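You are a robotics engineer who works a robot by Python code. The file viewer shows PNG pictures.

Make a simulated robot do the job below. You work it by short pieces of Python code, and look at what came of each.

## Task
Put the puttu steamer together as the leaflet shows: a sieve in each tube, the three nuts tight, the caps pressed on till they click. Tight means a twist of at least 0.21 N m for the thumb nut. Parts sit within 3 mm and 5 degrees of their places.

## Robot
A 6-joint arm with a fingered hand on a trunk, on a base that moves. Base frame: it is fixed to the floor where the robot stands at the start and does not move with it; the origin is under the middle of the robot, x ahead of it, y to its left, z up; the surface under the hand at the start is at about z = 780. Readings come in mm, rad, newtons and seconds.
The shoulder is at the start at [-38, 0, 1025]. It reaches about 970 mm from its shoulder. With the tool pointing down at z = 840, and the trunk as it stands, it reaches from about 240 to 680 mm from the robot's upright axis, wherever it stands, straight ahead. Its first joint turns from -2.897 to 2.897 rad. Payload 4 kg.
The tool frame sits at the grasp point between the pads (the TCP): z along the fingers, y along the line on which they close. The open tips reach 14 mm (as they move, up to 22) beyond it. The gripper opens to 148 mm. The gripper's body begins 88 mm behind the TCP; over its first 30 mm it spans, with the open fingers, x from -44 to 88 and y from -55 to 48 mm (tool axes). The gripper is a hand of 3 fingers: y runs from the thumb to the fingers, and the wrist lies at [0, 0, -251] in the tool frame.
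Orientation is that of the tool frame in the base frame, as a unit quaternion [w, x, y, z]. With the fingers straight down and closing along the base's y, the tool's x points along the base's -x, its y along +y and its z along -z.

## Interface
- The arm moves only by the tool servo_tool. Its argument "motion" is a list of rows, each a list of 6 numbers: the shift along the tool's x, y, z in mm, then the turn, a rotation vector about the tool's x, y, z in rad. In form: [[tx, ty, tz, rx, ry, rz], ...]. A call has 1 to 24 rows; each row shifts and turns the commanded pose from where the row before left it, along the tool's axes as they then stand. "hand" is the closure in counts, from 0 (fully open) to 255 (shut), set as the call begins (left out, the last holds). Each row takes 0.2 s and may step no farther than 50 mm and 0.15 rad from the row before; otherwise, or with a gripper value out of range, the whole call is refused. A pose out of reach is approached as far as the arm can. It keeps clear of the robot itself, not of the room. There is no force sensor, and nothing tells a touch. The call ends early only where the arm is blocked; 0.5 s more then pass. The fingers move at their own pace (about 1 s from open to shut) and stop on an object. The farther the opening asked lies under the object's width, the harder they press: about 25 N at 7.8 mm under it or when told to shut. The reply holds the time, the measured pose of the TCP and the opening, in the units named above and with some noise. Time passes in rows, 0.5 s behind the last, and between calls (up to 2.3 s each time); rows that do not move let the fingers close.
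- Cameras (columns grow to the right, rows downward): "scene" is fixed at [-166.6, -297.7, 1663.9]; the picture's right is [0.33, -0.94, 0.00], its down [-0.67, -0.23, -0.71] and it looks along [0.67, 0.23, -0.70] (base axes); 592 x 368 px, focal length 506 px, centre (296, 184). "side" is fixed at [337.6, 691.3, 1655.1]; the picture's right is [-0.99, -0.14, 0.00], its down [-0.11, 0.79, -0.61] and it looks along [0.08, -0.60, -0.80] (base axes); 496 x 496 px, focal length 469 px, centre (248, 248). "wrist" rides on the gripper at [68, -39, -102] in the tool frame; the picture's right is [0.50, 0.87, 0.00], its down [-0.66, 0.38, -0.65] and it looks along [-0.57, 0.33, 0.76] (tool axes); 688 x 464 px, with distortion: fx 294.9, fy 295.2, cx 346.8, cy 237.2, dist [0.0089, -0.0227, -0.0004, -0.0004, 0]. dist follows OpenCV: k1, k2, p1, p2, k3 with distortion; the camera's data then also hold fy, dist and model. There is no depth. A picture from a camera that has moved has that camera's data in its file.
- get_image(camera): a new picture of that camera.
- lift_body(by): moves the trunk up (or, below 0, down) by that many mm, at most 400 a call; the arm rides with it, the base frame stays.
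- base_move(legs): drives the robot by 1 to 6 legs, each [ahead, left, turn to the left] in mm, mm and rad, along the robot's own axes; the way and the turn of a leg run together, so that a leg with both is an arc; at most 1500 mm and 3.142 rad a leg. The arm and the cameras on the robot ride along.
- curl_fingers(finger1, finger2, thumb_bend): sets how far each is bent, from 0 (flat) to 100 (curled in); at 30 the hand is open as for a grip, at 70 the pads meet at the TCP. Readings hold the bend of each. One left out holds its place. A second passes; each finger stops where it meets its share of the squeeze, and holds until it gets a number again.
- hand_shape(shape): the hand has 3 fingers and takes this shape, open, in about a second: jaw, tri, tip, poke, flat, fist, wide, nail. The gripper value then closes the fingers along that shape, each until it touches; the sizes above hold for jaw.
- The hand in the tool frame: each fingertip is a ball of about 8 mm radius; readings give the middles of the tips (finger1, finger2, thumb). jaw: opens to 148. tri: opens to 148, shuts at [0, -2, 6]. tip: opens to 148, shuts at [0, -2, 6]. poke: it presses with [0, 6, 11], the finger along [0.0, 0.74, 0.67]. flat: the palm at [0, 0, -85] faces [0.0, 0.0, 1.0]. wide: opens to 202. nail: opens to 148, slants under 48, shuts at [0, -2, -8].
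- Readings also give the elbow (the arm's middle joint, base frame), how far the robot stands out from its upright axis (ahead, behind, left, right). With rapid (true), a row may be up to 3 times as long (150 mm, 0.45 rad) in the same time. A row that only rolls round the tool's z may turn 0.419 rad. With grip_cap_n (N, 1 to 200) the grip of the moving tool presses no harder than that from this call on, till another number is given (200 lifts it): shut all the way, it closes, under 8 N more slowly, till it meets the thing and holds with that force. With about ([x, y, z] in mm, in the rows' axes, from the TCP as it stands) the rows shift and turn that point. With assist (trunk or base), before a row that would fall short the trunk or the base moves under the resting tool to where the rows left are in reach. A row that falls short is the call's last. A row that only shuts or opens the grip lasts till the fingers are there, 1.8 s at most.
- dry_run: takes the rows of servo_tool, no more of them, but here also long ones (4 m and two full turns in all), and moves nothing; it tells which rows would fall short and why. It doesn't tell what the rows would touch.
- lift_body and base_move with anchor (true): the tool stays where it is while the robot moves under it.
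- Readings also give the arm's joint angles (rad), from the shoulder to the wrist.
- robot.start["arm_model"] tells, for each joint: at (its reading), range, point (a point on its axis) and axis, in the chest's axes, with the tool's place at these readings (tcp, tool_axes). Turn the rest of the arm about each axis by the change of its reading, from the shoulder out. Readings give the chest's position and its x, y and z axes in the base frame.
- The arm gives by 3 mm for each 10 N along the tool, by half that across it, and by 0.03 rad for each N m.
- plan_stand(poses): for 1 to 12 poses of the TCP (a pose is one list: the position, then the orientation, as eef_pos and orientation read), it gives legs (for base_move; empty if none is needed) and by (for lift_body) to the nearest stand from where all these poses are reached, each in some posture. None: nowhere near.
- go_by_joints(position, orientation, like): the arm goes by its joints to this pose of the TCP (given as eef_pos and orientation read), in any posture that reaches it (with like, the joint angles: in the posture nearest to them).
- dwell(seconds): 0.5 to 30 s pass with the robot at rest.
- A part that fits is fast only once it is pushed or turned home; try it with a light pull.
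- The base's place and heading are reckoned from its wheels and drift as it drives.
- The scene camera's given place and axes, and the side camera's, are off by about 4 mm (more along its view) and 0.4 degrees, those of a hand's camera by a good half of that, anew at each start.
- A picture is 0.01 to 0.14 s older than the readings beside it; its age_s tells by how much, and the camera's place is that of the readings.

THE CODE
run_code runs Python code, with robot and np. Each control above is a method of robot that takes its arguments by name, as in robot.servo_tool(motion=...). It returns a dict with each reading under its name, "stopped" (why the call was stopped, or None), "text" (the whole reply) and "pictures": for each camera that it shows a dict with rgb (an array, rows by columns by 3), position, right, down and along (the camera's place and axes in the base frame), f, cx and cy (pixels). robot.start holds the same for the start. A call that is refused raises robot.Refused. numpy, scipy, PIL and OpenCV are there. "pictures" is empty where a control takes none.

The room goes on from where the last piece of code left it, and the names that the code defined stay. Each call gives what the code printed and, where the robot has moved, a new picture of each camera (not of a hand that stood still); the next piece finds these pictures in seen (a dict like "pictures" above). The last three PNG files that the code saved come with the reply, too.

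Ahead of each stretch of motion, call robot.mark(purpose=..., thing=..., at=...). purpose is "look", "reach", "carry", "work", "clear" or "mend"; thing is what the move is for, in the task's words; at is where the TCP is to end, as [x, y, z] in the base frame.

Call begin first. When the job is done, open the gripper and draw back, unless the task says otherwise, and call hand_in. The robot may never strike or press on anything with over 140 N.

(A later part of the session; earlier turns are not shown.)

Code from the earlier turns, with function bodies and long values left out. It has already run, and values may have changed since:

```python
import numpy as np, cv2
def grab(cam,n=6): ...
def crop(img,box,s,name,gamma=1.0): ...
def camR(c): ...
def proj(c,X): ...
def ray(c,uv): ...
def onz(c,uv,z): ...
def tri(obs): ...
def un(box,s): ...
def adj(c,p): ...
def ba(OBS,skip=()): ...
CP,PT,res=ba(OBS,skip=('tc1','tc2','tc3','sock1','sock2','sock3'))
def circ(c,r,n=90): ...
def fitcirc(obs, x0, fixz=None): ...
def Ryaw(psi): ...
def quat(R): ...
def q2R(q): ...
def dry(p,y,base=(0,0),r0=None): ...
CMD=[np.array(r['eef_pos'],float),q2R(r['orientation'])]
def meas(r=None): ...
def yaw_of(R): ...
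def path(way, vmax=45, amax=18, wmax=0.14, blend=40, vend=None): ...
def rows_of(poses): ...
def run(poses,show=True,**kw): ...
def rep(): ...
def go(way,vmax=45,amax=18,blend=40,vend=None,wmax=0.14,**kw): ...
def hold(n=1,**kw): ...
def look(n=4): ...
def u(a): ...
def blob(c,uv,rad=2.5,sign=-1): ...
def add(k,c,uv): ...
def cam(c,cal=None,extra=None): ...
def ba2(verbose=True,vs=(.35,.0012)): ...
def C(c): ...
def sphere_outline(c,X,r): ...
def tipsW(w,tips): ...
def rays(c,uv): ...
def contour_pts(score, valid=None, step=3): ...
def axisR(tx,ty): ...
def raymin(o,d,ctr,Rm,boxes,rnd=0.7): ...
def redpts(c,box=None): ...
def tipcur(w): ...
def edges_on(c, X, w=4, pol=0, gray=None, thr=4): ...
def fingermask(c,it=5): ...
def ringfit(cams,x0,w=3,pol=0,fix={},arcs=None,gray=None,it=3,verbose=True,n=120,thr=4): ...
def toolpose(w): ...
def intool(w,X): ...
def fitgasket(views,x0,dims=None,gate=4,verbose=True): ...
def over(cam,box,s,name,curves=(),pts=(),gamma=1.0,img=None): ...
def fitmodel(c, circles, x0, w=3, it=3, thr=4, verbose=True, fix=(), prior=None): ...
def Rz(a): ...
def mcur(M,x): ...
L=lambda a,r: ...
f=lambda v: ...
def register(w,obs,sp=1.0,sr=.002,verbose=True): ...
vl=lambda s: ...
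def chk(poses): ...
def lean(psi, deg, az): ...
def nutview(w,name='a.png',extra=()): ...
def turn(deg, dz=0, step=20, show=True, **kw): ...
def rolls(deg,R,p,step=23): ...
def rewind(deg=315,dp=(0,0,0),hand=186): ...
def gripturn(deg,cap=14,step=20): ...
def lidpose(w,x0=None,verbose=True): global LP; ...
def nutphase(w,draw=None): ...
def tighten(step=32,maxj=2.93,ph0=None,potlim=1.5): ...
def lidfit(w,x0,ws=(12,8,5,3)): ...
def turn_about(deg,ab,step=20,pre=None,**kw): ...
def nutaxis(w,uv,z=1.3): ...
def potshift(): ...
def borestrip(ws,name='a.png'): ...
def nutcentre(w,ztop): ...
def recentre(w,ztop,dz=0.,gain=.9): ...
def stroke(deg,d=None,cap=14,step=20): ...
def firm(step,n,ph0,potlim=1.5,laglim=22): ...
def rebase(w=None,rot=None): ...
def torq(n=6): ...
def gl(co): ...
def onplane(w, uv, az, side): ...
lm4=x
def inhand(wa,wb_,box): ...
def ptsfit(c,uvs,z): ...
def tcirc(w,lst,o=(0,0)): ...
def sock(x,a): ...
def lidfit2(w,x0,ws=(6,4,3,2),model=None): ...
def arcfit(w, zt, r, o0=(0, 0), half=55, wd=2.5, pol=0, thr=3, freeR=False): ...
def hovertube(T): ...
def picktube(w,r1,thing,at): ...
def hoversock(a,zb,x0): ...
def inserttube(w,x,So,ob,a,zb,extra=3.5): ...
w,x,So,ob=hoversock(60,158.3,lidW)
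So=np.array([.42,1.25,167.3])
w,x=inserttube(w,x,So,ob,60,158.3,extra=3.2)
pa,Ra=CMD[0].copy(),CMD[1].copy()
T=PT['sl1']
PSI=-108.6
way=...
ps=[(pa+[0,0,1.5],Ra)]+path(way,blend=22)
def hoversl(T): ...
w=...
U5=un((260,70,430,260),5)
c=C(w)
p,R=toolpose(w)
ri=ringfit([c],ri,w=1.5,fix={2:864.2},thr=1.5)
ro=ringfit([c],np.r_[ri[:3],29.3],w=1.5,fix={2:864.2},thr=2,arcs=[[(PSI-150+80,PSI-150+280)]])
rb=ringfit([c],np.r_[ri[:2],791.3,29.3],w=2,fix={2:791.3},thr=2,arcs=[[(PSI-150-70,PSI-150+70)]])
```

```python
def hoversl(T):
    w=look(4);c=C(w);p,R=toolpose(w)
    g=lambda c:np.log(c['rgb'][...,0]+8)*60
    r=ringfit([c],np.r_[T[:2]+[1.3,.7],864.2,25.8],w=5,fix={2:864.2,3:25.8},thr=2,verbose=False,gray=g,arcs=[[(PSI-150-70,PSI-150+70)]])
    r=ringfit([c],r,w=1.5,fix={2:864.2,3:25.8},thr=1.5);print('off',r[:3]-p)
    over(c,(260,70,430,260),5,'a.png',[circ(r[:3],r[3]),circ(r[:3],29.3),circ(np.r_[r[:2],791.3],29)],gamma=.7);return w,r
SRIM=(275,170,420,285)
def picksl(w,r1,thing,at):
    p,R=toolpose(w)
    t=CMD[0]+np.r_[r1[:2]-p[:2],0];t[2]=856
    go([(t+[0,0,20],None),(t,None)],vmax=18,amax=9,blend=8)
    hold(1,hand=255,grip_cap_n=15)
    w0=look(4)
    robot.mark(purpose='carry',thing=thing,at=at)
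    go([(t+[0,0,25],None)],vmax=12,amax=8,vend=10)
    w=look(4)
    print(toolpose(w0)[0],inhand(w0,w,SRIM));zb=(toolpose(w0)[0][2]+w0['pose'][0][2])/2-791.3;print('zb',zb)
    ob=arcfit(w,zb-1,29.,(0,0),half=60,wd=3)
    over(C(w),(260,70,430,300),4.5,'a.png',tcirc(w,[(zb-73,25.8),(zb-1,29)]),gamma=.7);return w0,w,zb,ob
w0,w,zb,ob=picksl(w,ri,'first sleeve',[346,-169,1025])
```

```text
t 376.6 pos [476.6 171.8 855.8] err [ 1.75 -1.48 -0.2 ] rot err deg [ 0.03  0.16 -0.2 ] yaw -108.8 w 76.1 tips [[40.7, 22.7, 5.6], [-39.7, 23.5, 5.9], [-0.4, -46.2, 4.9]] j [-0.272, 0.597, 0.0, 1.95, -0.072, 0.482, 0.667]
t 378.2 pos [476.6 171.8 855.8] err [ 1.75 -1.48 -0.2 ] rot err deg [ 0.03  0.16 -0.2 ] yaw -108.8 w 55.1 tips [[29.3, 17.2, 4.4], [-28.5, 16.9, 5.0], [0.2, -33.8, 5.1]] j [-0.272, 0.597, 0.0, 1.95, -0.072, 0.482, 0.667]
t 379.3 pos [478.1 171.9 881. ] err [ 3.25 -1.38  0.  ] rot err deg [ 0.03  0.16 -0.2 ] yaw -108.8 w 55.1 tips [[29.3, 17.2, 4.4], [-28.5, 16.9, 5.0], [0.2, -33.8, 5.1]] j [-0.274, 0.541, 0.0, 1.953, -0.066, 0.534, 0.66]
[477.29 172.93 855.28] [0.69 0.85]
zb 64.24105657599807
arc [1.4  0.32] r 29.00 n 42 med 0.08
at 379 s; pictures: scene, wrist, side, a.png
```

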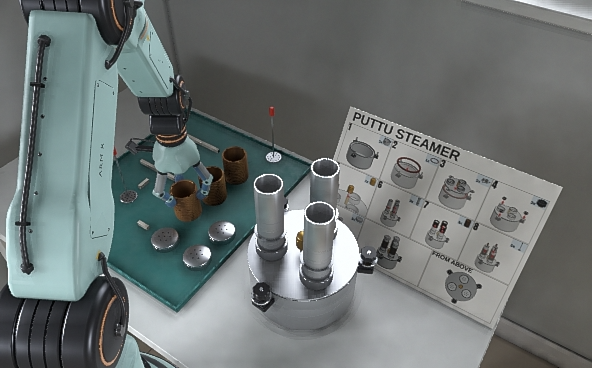

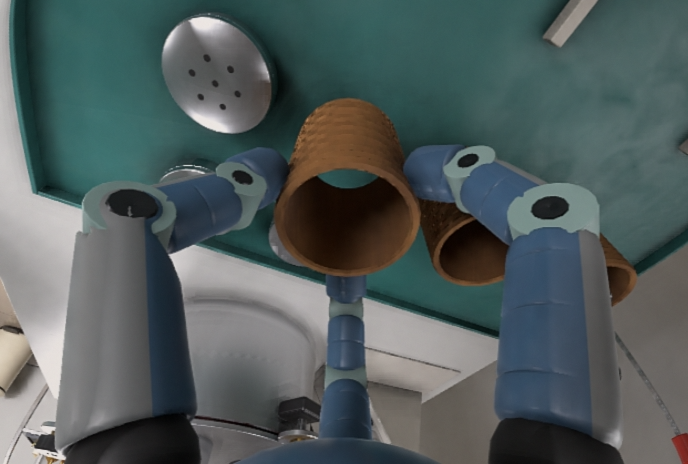

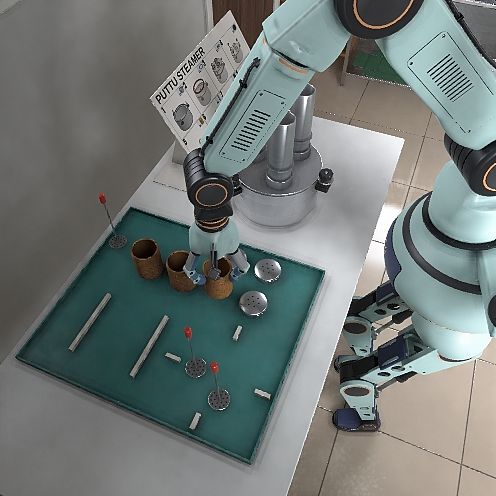

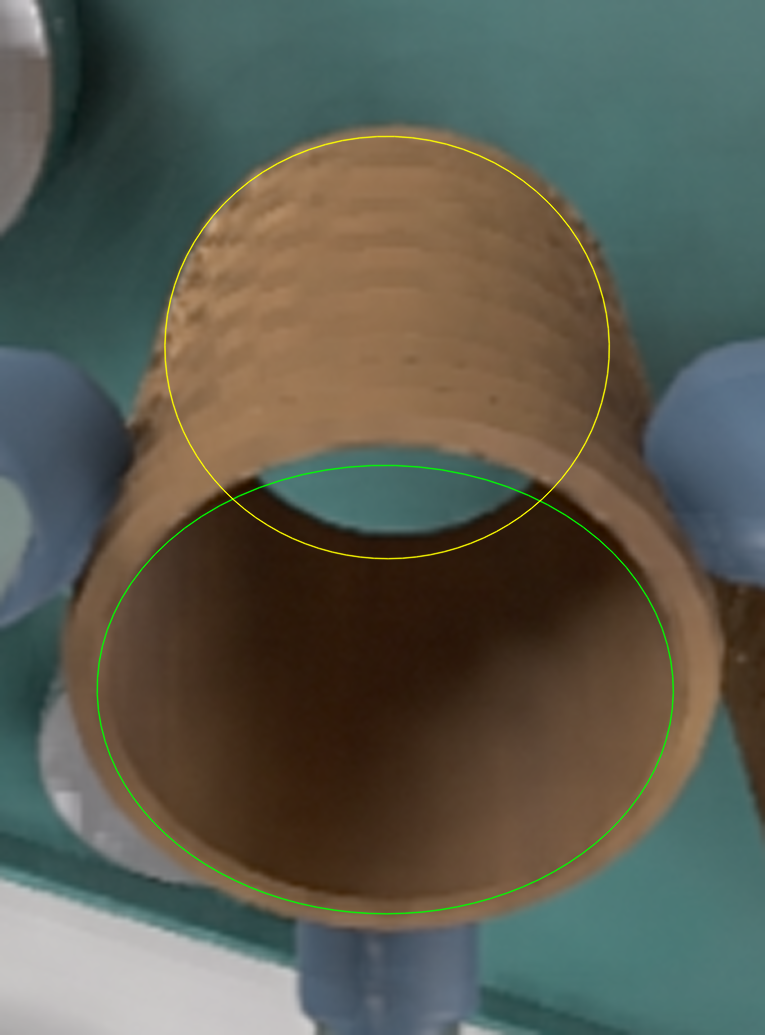

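```python
def hovertop(TB,zb,ob,wd=6):
    w=look(5);p,R=toolpose(w);c=C(w)
    ob=arcfit(w,zb-1,29.,ob,half=60,wd=2)
    over(c,(270,50,425,200),6,'a.png',tcirc(w,[(zb-1,29),(zb,25.7)],ob)+[circ(TB,24.4),circ(TB,22)],gamma=.8)
    print(p);return w,ob
TB=np.array([346.0,-169.0,1076]);pa=CMD[0].copy()
way=[(np.r_[pa[:2],965],None),(np.r_[420,35,1172],None),(np.r_[TB[:2]+[-3,1.5],1172],None)]
ps=path(way,blend=50,vmax=45,amax=15);print(len(ps))
if chk(ps):
    run(ps);w,ob=hovertop(TB,zb,ob)
```

```text
15
every row is in reach
t 382.6 pos [ 344.7 -168.8 1170. ] err [ 1.7 -1.3 -2. ] rot err deg [ 0.16 -0.03 -0.36] yaw -109.0 w 55.1 tips [[29.3, 17.2, 4.4], [-29.3, 16.0, 5.1], [0.2, -33.8, 5.1]] j [0.653, -0.073, 0.0, 1.913, 0.079, 1.208, -0.346]
arc [1.46 0.43] r 29.00 n 44 med 0.15
[ 346.99 -168.29 1170.68]
at 383 s; pictures: scene, wrist, side, a.png
```

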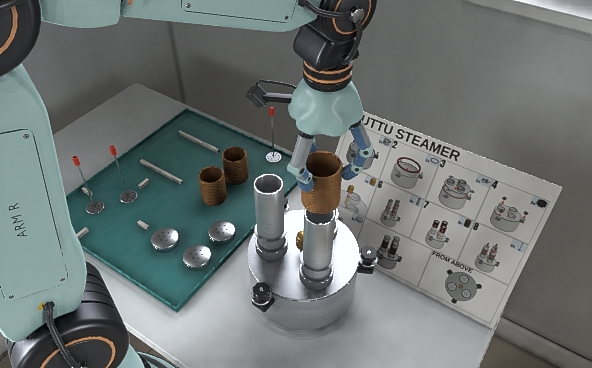

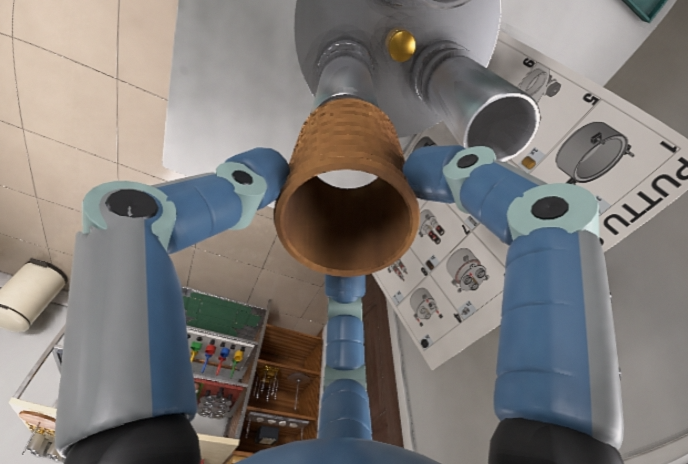

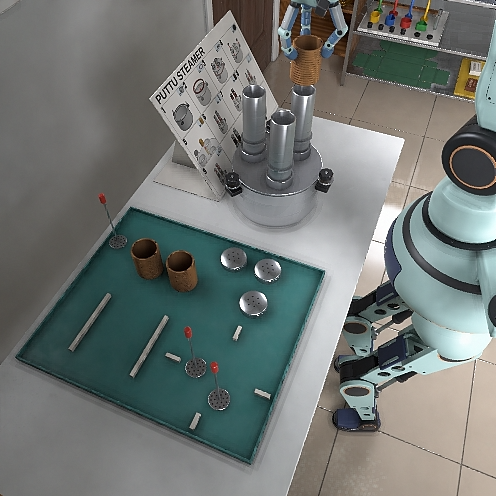

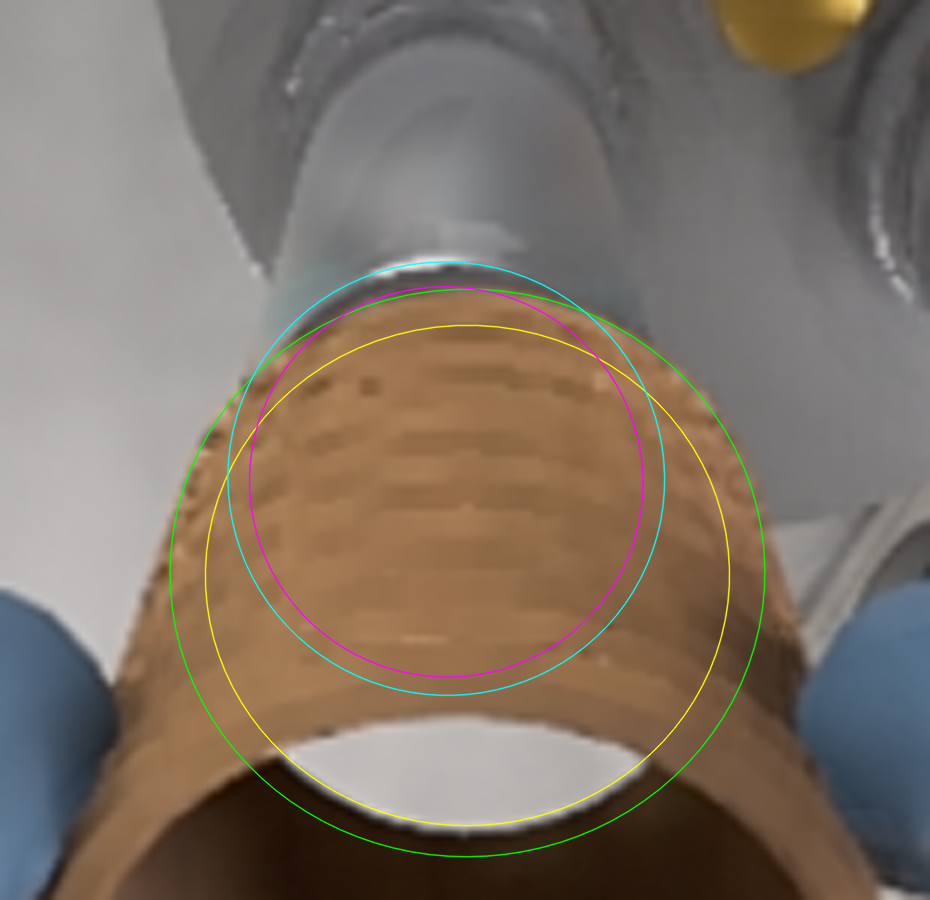

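```python
def tubeside(w,zt,o0,span=(2,40),wd=3,r=24.5,thr=1.5):
    # lateral place of a tube's axis from its two flanks, in the tool frame; zt = depth of its top
    p,R=toolpose(w);c=C(w);O=(c['position']-p)@R;e=np.r_[u(-30)];l=np.r_[u(60)];o=np.array(o0,float);out=[]
    for sg in (-1,1):
        dv=O[:2]-o;D=np.linalg.norm(dv);a0=np.arctan2(dv[1],dv[0]);a=a0+sg*np.arccos(r/D)
        zz=np.linspace(zt+span[0],zt+span[1],40)
        X=p+np.c_[np.full(40,o[0]+r*np.cos(a)),np.full(40,o[1]+r*np.sin(a)),zz]@R.T
        uv,ok=edges_on(c,X,wd,0,None,thr);Dv=rays(c,uv[ok])@R
        ang=np.arctan2(Dv[:,:2]@l,-Dv[:,:2]@e);out.append((np.median(ang),np.percentile(ang,75)-np.percentile(ang,25),ok.sum()))
    am=(out[0][0]+out[1][0])/2;half=abs(out[0][0]-out[1][0])/2;D=r/np.sin(half)
    q=O[:2]+D*(-e*np.cos(am)+l*np.sin(am));print('flanks: lateral %.2f radial %.2f'%(q@l,q@e),np.round(out,4).tolist());return q
c=C(w);p,R=toolpose(w)
rc=ringfit([c],np.r_[449,-148,1076,24.3],w=5,fix={3:24.3},thr=3,verbose=False);rc=ringfit([c],rc,w=1.5,fix={3:24.3},thr=3);print(intool(w,rc[:3]))
zt=94.3
q=tubeside(w,zt,intool(w,TB)[:2],span=(38,90))
oa=arcfit(w,zt,24.4,intool(w,TB)[:2],half=32,wd=2,pol=0)
e_,l_=u(-30),u(60);print('rim lateral %.2f radial %.2f'%(oa@l_,oa@e_),'sleeve lateral %.2f radial %.2f'%(ob@l_,ob@e_))
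over(c,(295,60,400,130),10,'a.png',tcirc(w,[(zt,24.4)],oa)+tcirc(w,[(zt+k,24.5) for k in (0,40,80)],q),gamma=1.2)
over(c,(440,70,560,180),8,'b.png',[circ(rc[:3],24.3)]);
```

```text
ring [ 460.64 -153.04 1056.54   24.3 ] n [104] med 0.10
[ 51.17 102.54 114.21]
flanks: lateral -0.68 radial 1.22 [[-0.3436, 0.0032, 40.0], [0.3174, 0.0109, 34.0]]
arc [-1.01  0.06] r 24.40 n 45 med 0.06
rim lateral -0.46 radial -0.91 sleeve lateral 1.10 radial 1.05
at 383 s; pictures: a.png, b.png
```

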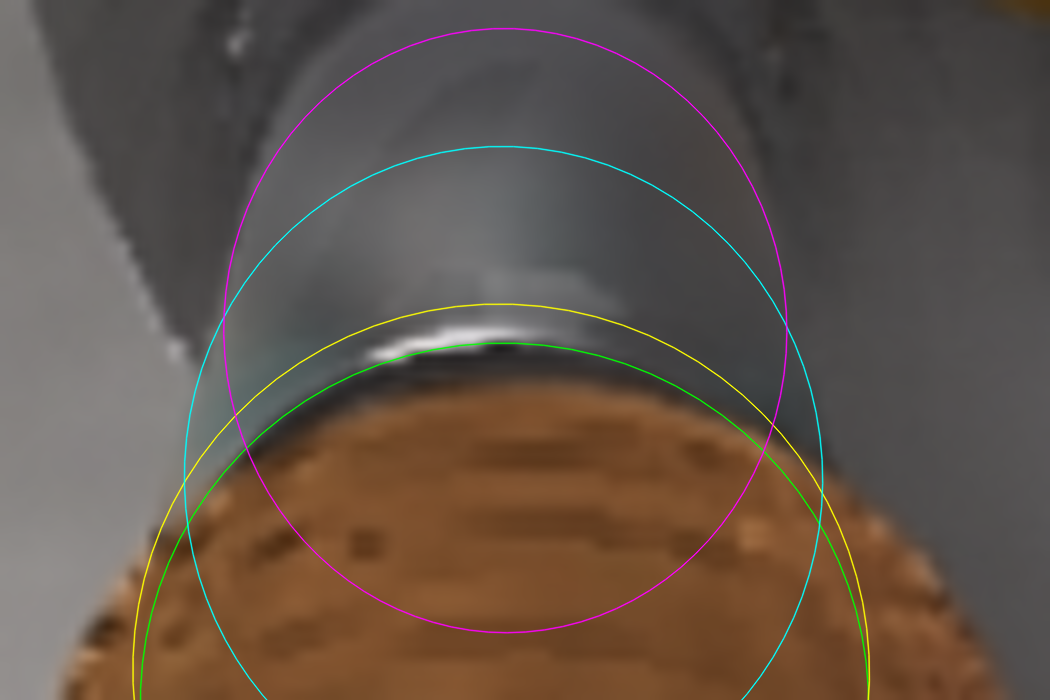

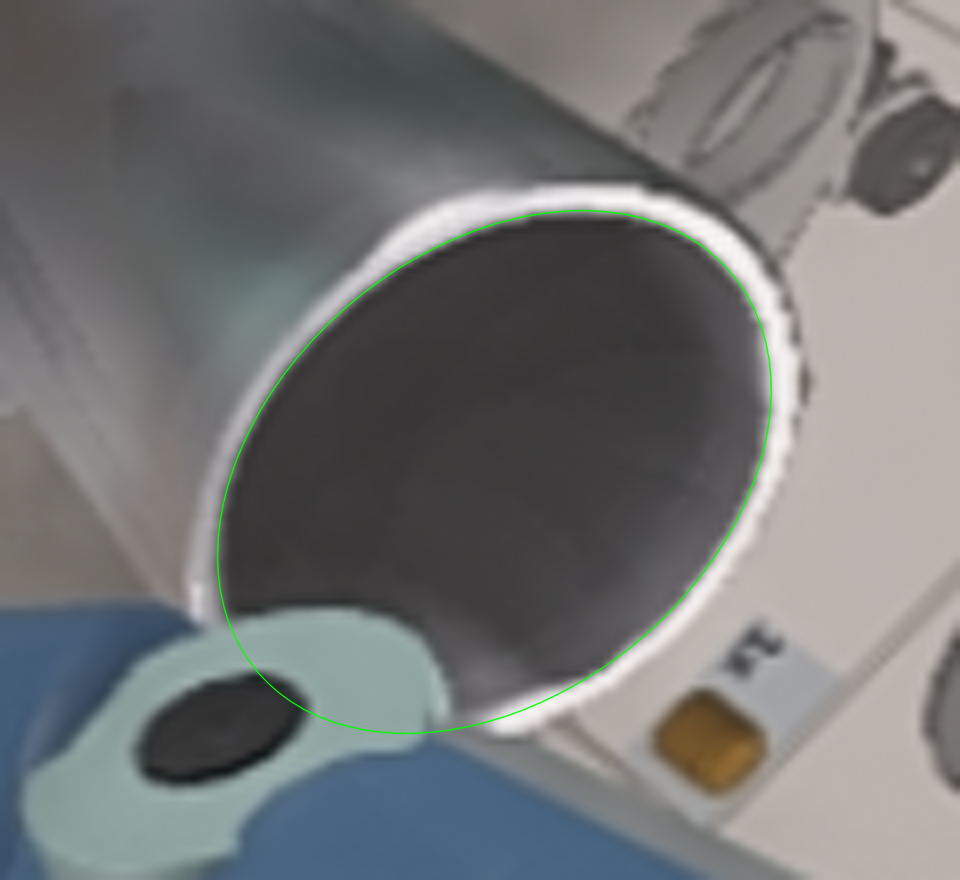

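```python
mv=R@np.r_[-1.65*l_-.55*e_,0]
t=CMD[0]+mv;t[2]=CMD[0][2]-25
go([(t,None)],vmax=12,amax=8)
def windowview(w,zb,ob,zt,name='a.png'):
    return over(C(w),(295,60,400,200),7,name,tcirc(w,[(zb,25.8)],ob)+tcirc(w,[(zt,24.4),(zt,22),(zt+60,24.5)],ob),gamma=.8)
w=look(5);p,R=toolpose(w);c=C(w)
rc=ringfit([c],np.r_[449,-148,1076,22.05],w=4,fix={3:22.05},thr=3,verbose=False);rc=ringfit([c],rc,w=1.5,fix={3:22.05},thr=3);print(intool(w,rc[:3]))
zt=p[2]-1076;print(zt)
ob2=ob-.25*e_
q=tubeside(w,zt,ob2,span=(50,100));print('sleeve lateral %.2f radial %.2f'%(ob2@l_,ob2@e_))
windowview(w,zb,ob2,zt);
```

```text
t 383.9 pos [ 344.2 -169.7 1146.5] err [ 2.71 -1.34 -0.5 ] rot err deg [ 0.    0.   -0.36] yaw -109.0 w 55.1 tips [[29.3, 17.2, 4.4], [-29.3, 16.0, 5.1], [0.2, -33.8, 5.1]] j [0.651, -0.058, 0.0, 1.969, 0.079, 1.134, -0.349]
ring [ 447.83 -146.25 1077.04   22.05] n [82] med 0.10
[54.19 90.98 69.06]
70.29542622753274
flanks: lateral 1.79 radial 2.90 [[-0.3182, 0.0022, 40.0], [0.3583, 0.0048, 38.0]]
sleeve lateral 1.10 radial 0.80
at 384 s; pictures: scene, wrist, side, a.png
```

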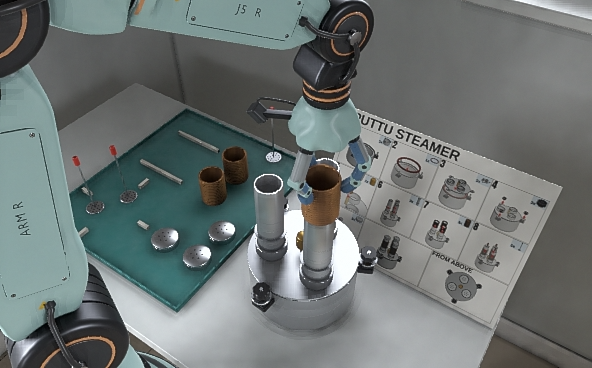

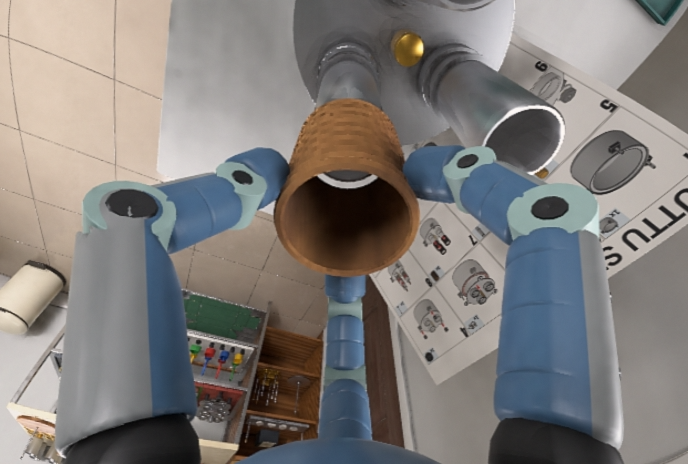

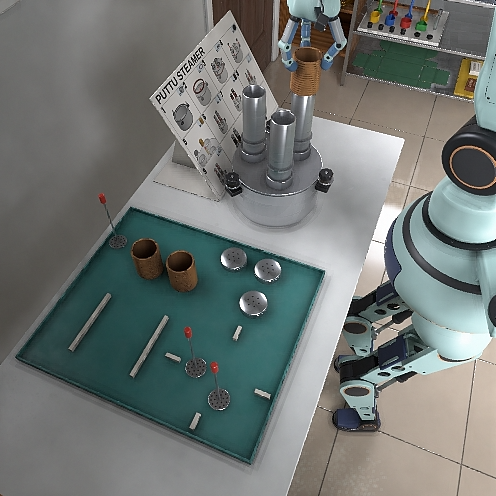

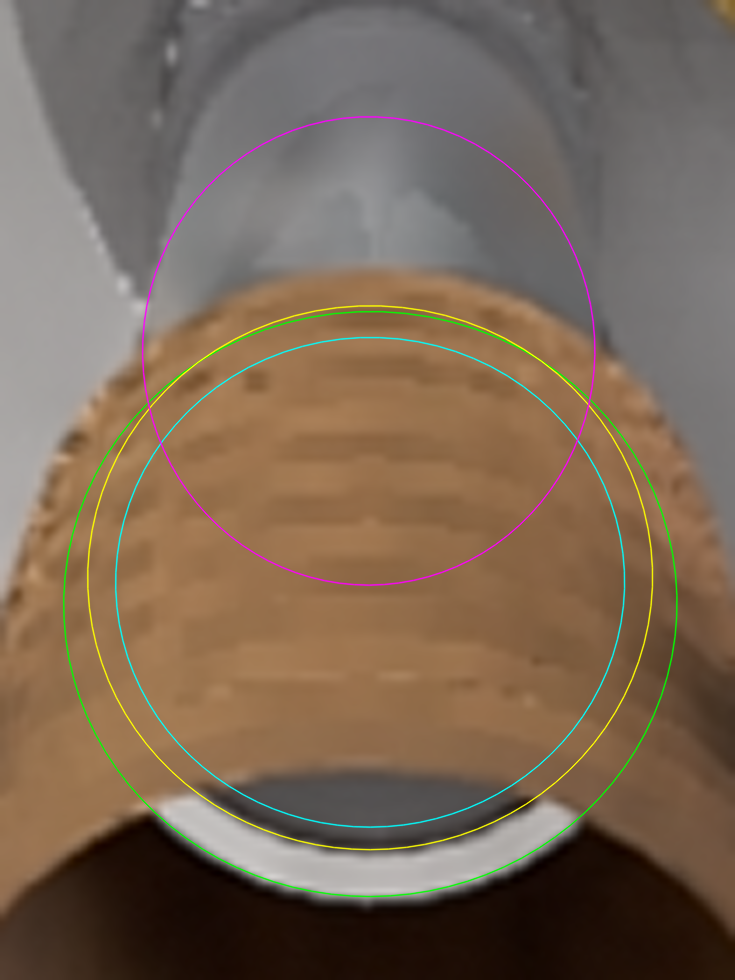

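```python
SBOT=(305,92,390,135)
def slidesleeve(w,mv,gap):
    wref=w;R=toolpose(w)[1];t=CMD[0]+R@np.r_[mv,0];t[2]=CMD[0][2]
    run([(t+[0,0,-z_],CMD[1]) for z_ in (2.5,gap,gap+3,gap+7,gap+11)])
    w=look(3);sh=inhand(wref,w,(275,205,420,285));print(sh)
    if np.abs(sh).max()<2 and meas()[0][2]-CMD[0][2]<1:
        D=gap+115
        go([(t+[0,0,-D+7],None)],vmax=20,amax=7,vend=5)
        w1=look(3);print(toolpose(w1)[0])
        run([(t+[0,0,-z_],CMD[1]) for z_ in (D-3,D,D+2.5)])
        w=look(3);print(toolpose(w)[0],inhand(w1,w,(275,225,420,285)))
    over(C(w),(260,70,430,330),4,'a.png',[],gamma=.7);return w
w=slidesleeve(w,.4*l_,5.5)
```

```text
t 385.2 pos [ 343.8 -169.2 1129.9] err [ 1.92 -0.92 -0.6 ] rot err deg [ 0.    0.   -0.36] yaw -109.0 w 55.3 tips [[29.3, 17.2, 4.4], [-28.9, 16.7, 6.4], [0.2, -33.8, 5.1]] j [0.648, -0.04, 0.0, 2.0, 0.08, 1.087, -0.351]
[-0.85  0.69]
t 387.0 pos [ 344.8 -169.2 1032.7] err [ 2.92 -0.92 -0.8 ] rot err deg [ 0.09  0.07 -0.36] yaw -109.0 w 55.3 tips [[29.3, 17.2, 4.4], [-28.9, 16.7, 6.4], [0.2, -33.8, 5.1]] j [0.628, 0.093, 0.0, 2.15, 0.096, 0.803, -0.361]
[ 345.46 -169.68 1033.4 ]
t 387.9 pos [ 344.  -169.2 1026.8] err [ 2.12 -0.92  2.8 ] rot err deg [-0.25 -0.04 -0.36] yaw -109.0 w 55.4 tips [[29.3, 17.2, 4.4], [-28.9, 16.7, 6.4], [0.2, -33.8, 5.1]] j [0.627, 0.103, 0.0, 2.161, 0.096, 0.778, -0.36]
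[ 345.15 -168.85 1026.55] [ 0.68 17.15]
at 388 s; pictures: scene, wrist, side, a.png
```

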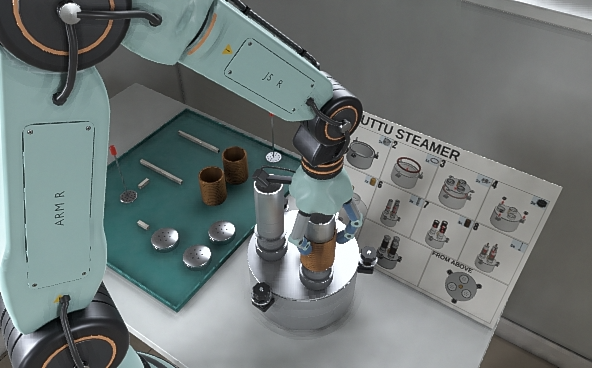

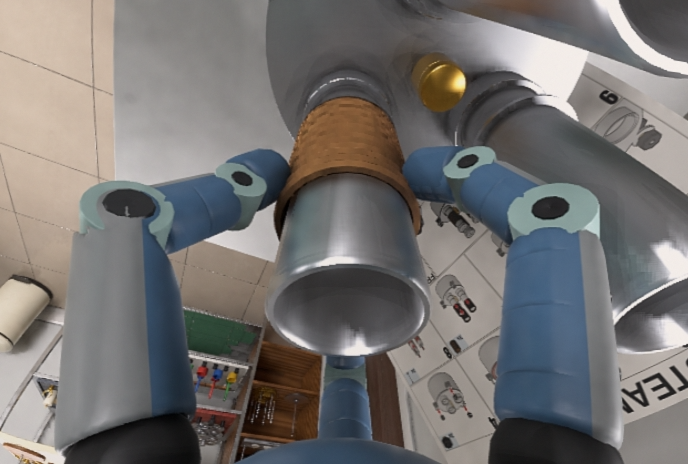

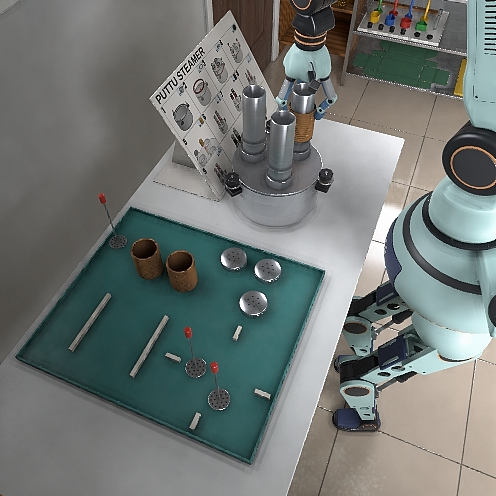

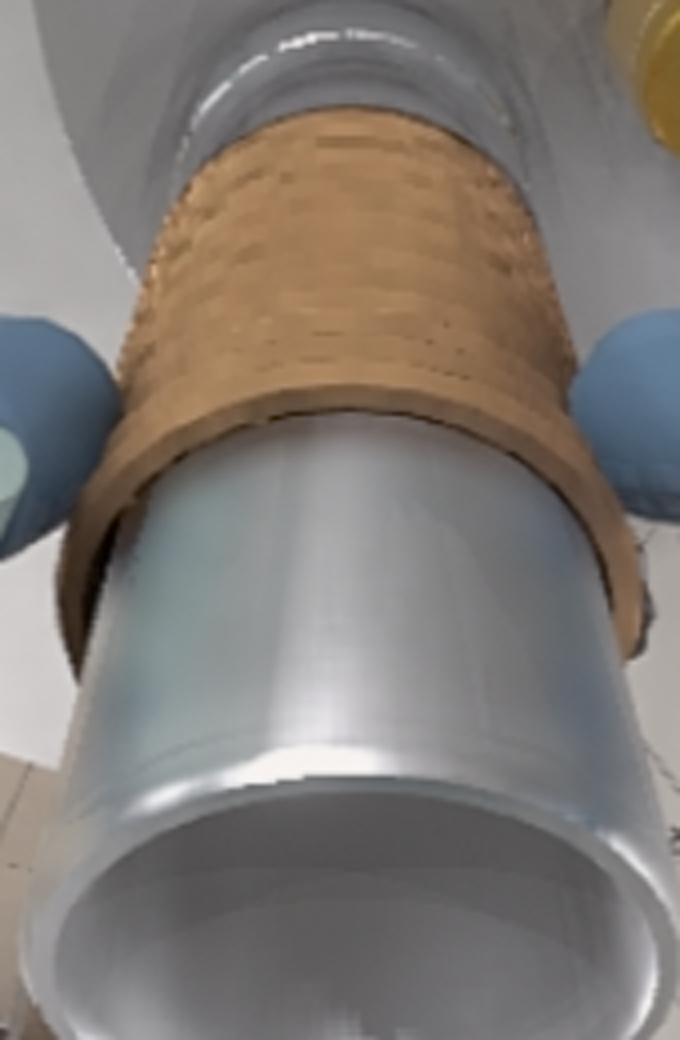

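```python
def leave(T,zh,via,zup=1108,psi=None,psiv=None,off=(-3,1),vmax=45):
    pa,Ra=CMD[0].copy(),CMD[1].copy();Rv=Ra if psiv is None else Ryaw(psiv);Re=Ra if psi is None else Ryaw(psi)
    way=[(np.r_[pa[:2],zup+14],Ra),(np.r_[via,zup],Rv),(np.r_[T[:2]+off,zh+42],Re),(np.r_[T[:2]+off,zh],Re)]
    return [(pa+[0,0,2.],Ra)]+path(way,blend=20,vmax=vmax)
T=PT['sl2'];ps=leave(T,893,(470,20));print(len(ps),np.array([q for q,_ in ps]))
if chk(ps):
    robot.mark(purpose='reach',thing='second sleeve',at=[560,150,855])
    run(ps,hand=125)
    w,r1=hoversl(T)
```

```text
17 [[ 341.88 -168.28 1026.  ]
 [ 341.88 -168.28 1036.11]
 [ 341.88 -168.28 1065.51]
 [ 342.2  -167.81 1108.15]
 [ 358.72 -143.52 1120.16]
 [ 383.01 -107.84 1117.51]
 [ 407.29  -72.16 1114.85]
 [ 431.57  -36.47 1112.2 ]
 [ 455.85   -0.79 1109.55]
 [ 476.7    30.1  1094.61]
 [ 492.79   54.35 1062.64]
 [ 508.87   78.58 1030.64]
 [ 524.95  102.82  998.64]
 [ 541.03  127.05  966.64]
 [ 555.16  148.35  933.28]
 [ 556.93  151.02  905.11]
 [ 556.93  151.02  893.  ]]
every row is in reach
t 391.6 pos [558.6 150.6 890.7] err [ 1.67 -0.42 -2.3 ] rot err deg [-0.07  0.09 -0.36] yaw -109.0 w 75.4 tips [[40.5, 22.8, 4.8], [-39.8, 23.6, 5.9], [-0.4, -45.3, 6.1]] j [-0.194, 0.649, 0.0, 1.665, -0.038, 0.71, 0.553]
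ring [562.99 150.86 864.2   25.8 ] n [120] med 0.57
off [  3.07   0.82 -27.27]
at 392 s; pictures: scene, wrist, side, a.png
```

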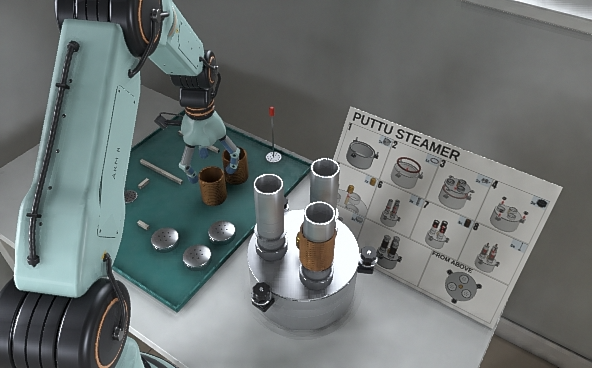

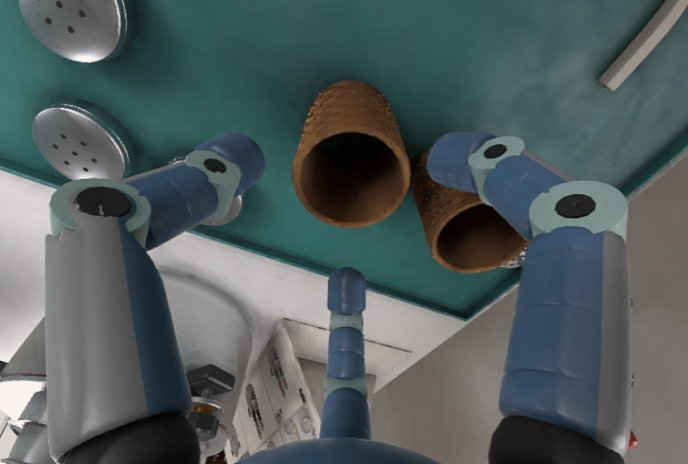

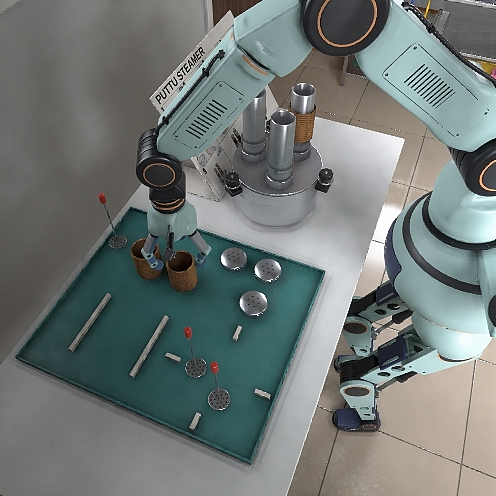

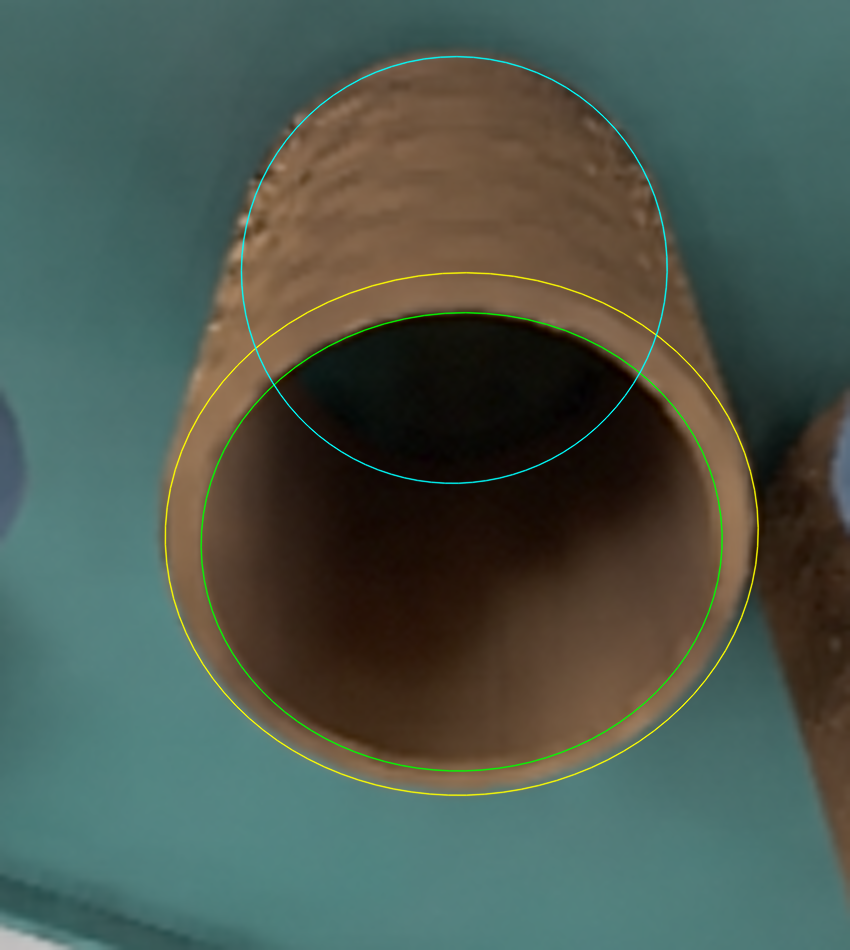

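```python
r1[:2]+=[-.3,.3]
w0,w,zb,ob=picksl(w,r1,'second sleeve',[448,-147,1026])
TC=np.array([448.0,-146.5,1076]);pa=CMD[0].copy()
way=[(np.r_[pa[:2],965],None),(np.r_[495,5,1170],None),(np.r_[TC[:2]+[-3,.8],1172],None)]
ps=path(way,blend=50,vmax=45,amax=15);print(len(ps))
def measuretop(w,TB,ob,nb):
    c=C(w);p,R=toolpose(w);zt=(p[2]+w['pose'][0][2])/2-1076.3
    q=tubeside(w,zt,intool(w,TB)[:2],span=(38,90))
    oa=arcfit(w,zt,23.4,q,half=32,wd=2.5,pol=0)
    print('zt',zt,'rim lateral %.2f radial %.2f'%(oa@l_,oa@e_),'sleeve lateral %.2f radial %.2f'%(ob@l_,ob@e_-.25))
    over(c,(295,60,400,130),10,'b.png',tcirc(w,[(zt,24.4)],oa)+tcirc(w,[(zt+k,24.5) for k in (40,80)],q),gamma=1.2)
    return q,oa,zt
if np.abs(inhand(w0,w,SRIM)).max()<2.5 and np.abs(ob).max()<3.5 and chk(ps):
    run(ps);w,ob=hovertop(TC,zb,ob);q,oa,zt=measuretop(w,TC,ob,None)
```

```text
t 392.8 pos [561.  150.5 854.9] err [ 1.3  -1.64 -1.1 ] rot err deg [-0.07  0.09 -0.36] yaw -109.0 w 75.4 tips [[40.5, 22.8, 4.8], [-39.8, 23.6, 5.9], [-0.4, -45.3, 6.1]] j [-0.192, 0.726, 0.0, 1.646, -0.04, 0.653, 0.553]
t 394.1 pos [560.9 150.5 855. ] err [ 1.2  -1.64 -1.  ] rot err deg [-0.07  0.09 -0.36] yaw -109.0 w 54.6 tips [[28.6, 16.7, 4.7], [-31.2, 18.1, 5.3], [-0.5, -33.9, 5.8]] j [-0.192, 0.724, 0.0, 1.646, -0.04, 0.653, 0.553]
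t 395.2 pos [561.8 150.8 881.7] err [ 2.1  -1.34  0.7 ] rot err deg [-0.07  0.09 -0.36] yaw -109.0 w 54.6 tips [[28.6, 16.7, 4.7], [-31.2, 18.1, 5.3], [-0.8, -33.6, 4.9]] j [-0.194, 0.677, 0.0, 1.649, -0.038, 0.698, 0.553]
[562.51 150.44 855.06] [1.16 0.72]
zb 63.73164108094261
arc [0.56 0.12] r 29.00 n 40 med 0.15
14
every row is in reach
t 398.5 pos [ 446.2 -145.8 1172.3] err [ 1.2 -0.1  0.3] rot err deg [ 0.    0.   -0.36] yaw -109.0 w 54.6 tips [[28.6, 16.7, 4.7], [-31.2, 18.1, 5.3], [-0.8, -33.6, 4.9]] j [0.468, 0.117, 0.0, 1.662, 0.058, 1.257, -0.15]
arc [1.81 0.32] r 29.00 n 41 med 0.30
[ 448.38 -144.98 1170.48]
flanks: lateral -0.16 radial 0.94 [[-0.3354, 0.0184, 17.0], [0.3231, 0.0083, 40.0]]
arc [0.27 1.31] r 23.40 n 31 med 0.16
zt 95.08806757384423 rim lateral 1.27 radial -0.42 sleeve lateral 1.19 radial 1.16
at 399 s; pictures: scene, wrist, side, a.png, b.png
```

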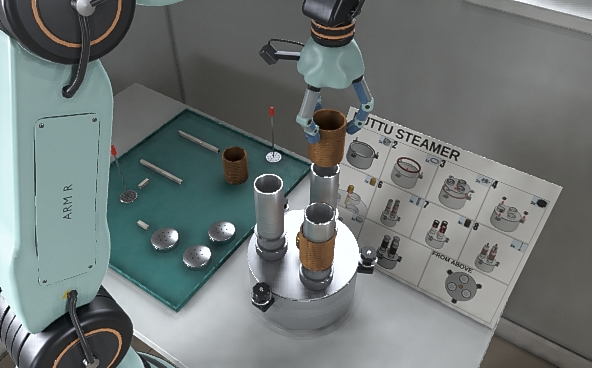

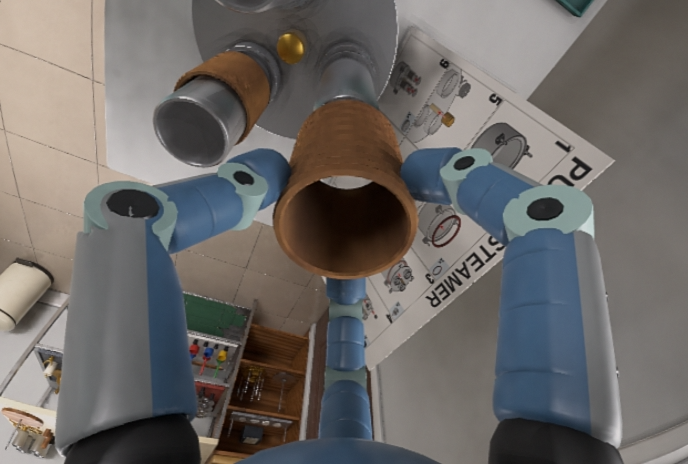

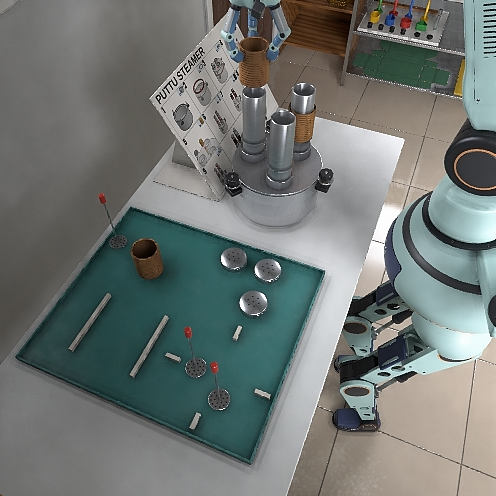

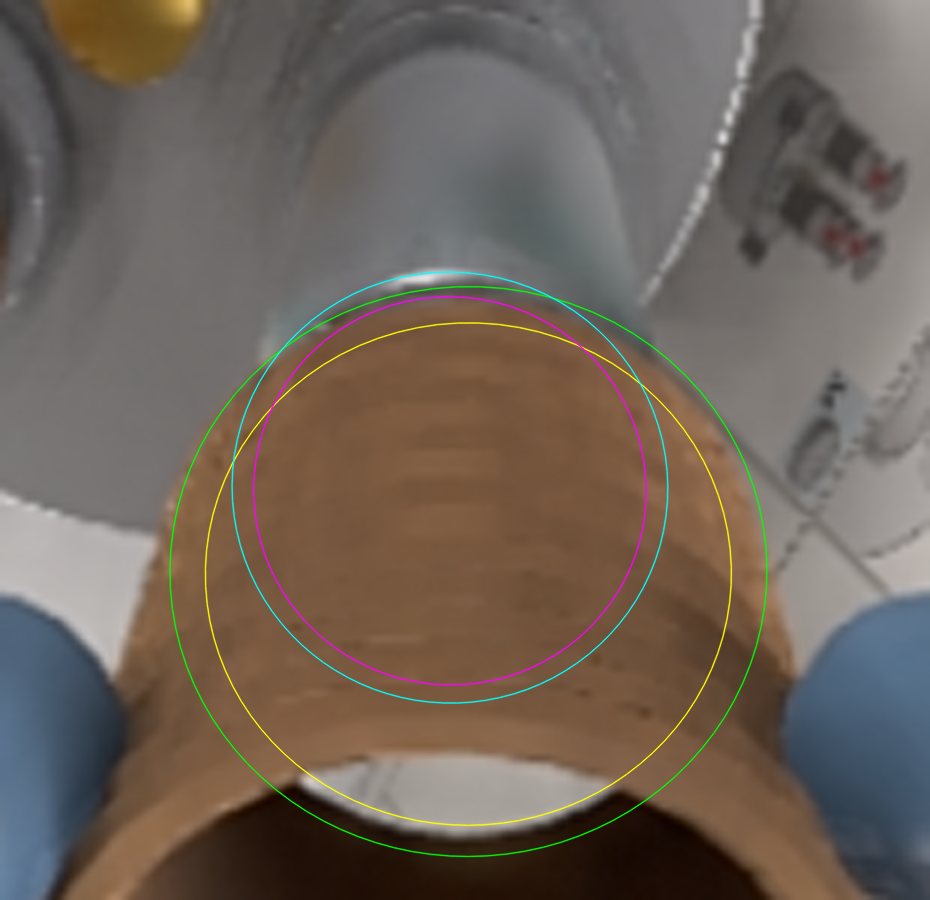

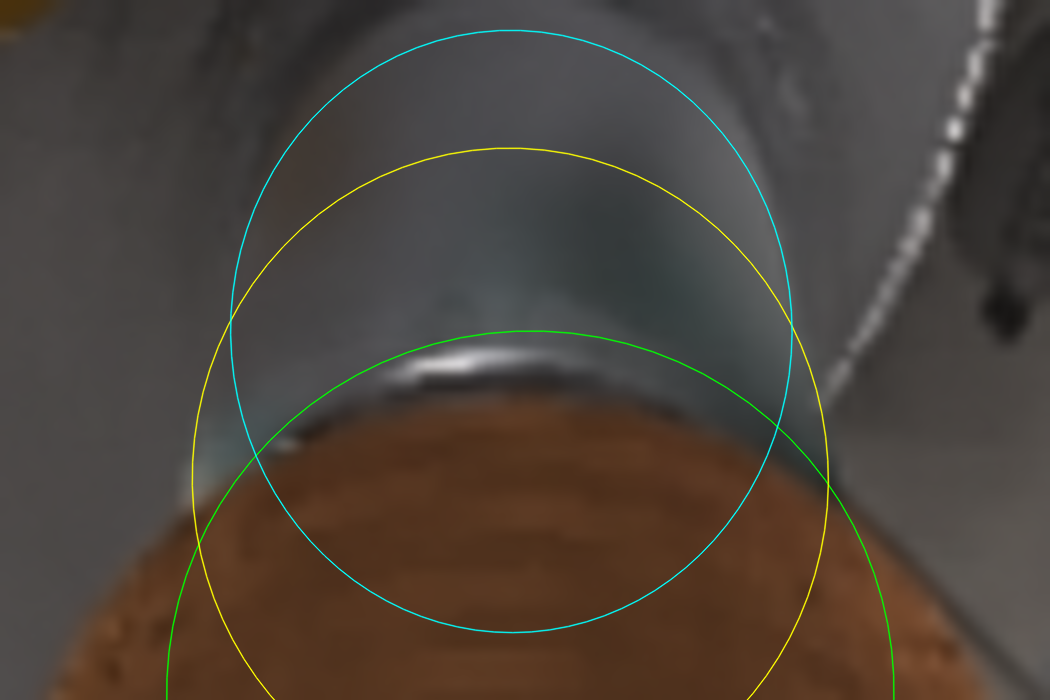

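```python
ob=np.array([.56,.12]);ob2=ob-.25*e_
def nearsleeve(w,mv,dz,ob2):
    R=toolpose(w)[1];t=CMD[0]+R@np.r_[mv,0];t[2]=CMD[0][2]-dz
    go([(t,None)],vmax=12,amax=8)
    w=look(5);p,R=toolpose(w);zt=(p[2]+w['pose'][0][2])/2-1076.3;print('zt',zt)
    q=tubeside(w,zt,ob2,span=(50,100));print('sleeve lateral %.2f radial %.2f'%(ob2@l_,ob2@e_))
    windowview(w,zb,ob2,zt);return w,zt
w,zt=nearsleeve(w,-.7*l_-1.7*e_,26,ob2)
```

```text
t 399.7 pos [ 446.5 -148.  1145.3] err [ 1.86 -0.5  -0.7 ] rot err deg [-0.07  0.09 -0.36] yaw -109.0 w 54.6 tips [[28.6, 16.7, 4.7], [-30.6, 17.5, 4.6], [-0.8, -33.6, 4.9]] j [0.468, 0.136, 0.0, 1.712, 0.058, 1.187, -0.154]
zt 69.12485731951733
flanks: lateral 0.51 radial 2.54 [[-0.3339, 0.0073, 37.0], [0.3393, 0.001, 39.0]]
sleeve lateral 0.38 radial 0.17
at 400 s; pictures: scene, wrist, side, a.png
```

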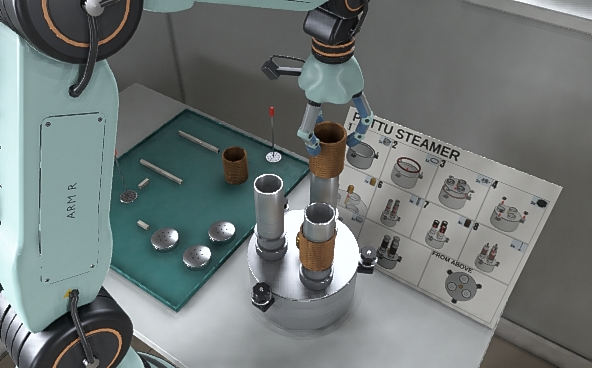

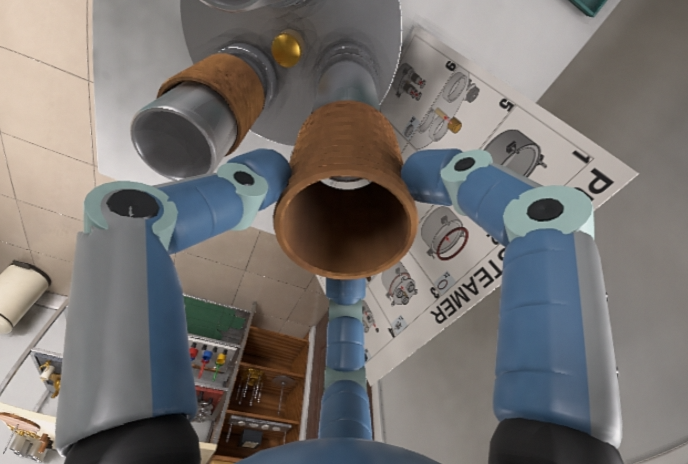

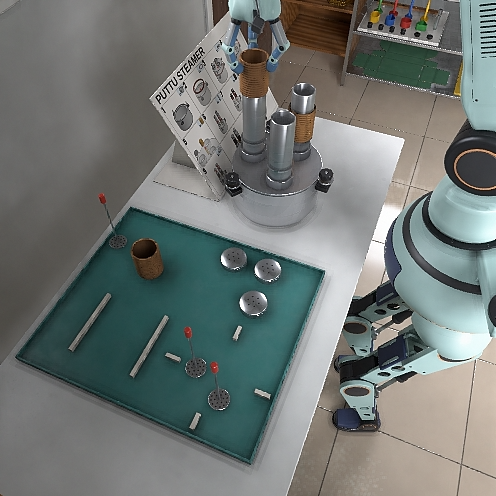

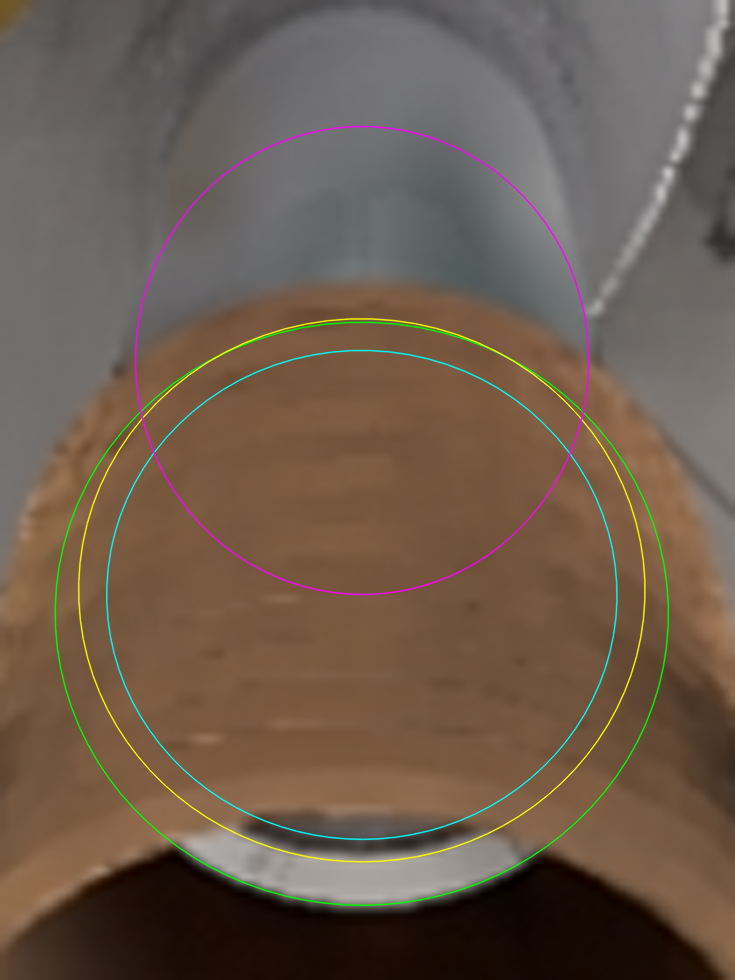

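```python
w=slidesleeve(w,.1*l_+.65*e_,5.5)
```

```text
t 401.0 pos [ 445.4 -146.7 1126.7] err [ 0.79  0.15 -2.8 ] rot err deg [-0.07  0.09 -0.36] yaw -109.0 w 54.5 tips [[28.6, 16.7, 4.7], [-30.6, 17.8, 5.7], [-0.8, -33.6, 4.9]] j [0.463, 0.148, 0.0, 1.747, 0.058, 1.141, -0.154]
[-0.51  0.05]
t 403.1 pos [ 446.5 -146.5 1031.8] err [ 1.89  0.35 -0.7 ] rot err deg [-0.07  0.09 -0.36] yaw -109.0 w 54.6 tips [[28.6, 16.7, 4.7], [-30.6, 17.8, 5.7], [-0.8, -33.6, 4.9]] j [0.452, 0.26, 0.0, 1.89, 0.066, 0.883, -0.159]
[ 447.39 -145.87 1031.88]
t 403.9 pos [ 447.  -147.  1026.5] err [ 2.39 -0.15  3.5 ] rot err deg [-0.25 -0.04 -0.36] yaw -109.0 w 54.7 tips [[28.6, 16.7, 4.7], [-30.6, 17.8, 5.7], [-0.3, -33.2, 4.7]] j [0.45, 0.269, 0.0, 1.897, 0.065, 0.867, -0.157]
[ 447.43 -146.68 1027.09] [ 0.28 14.26]
at 404 s; pictures: scene, wrist, side, a.png
```

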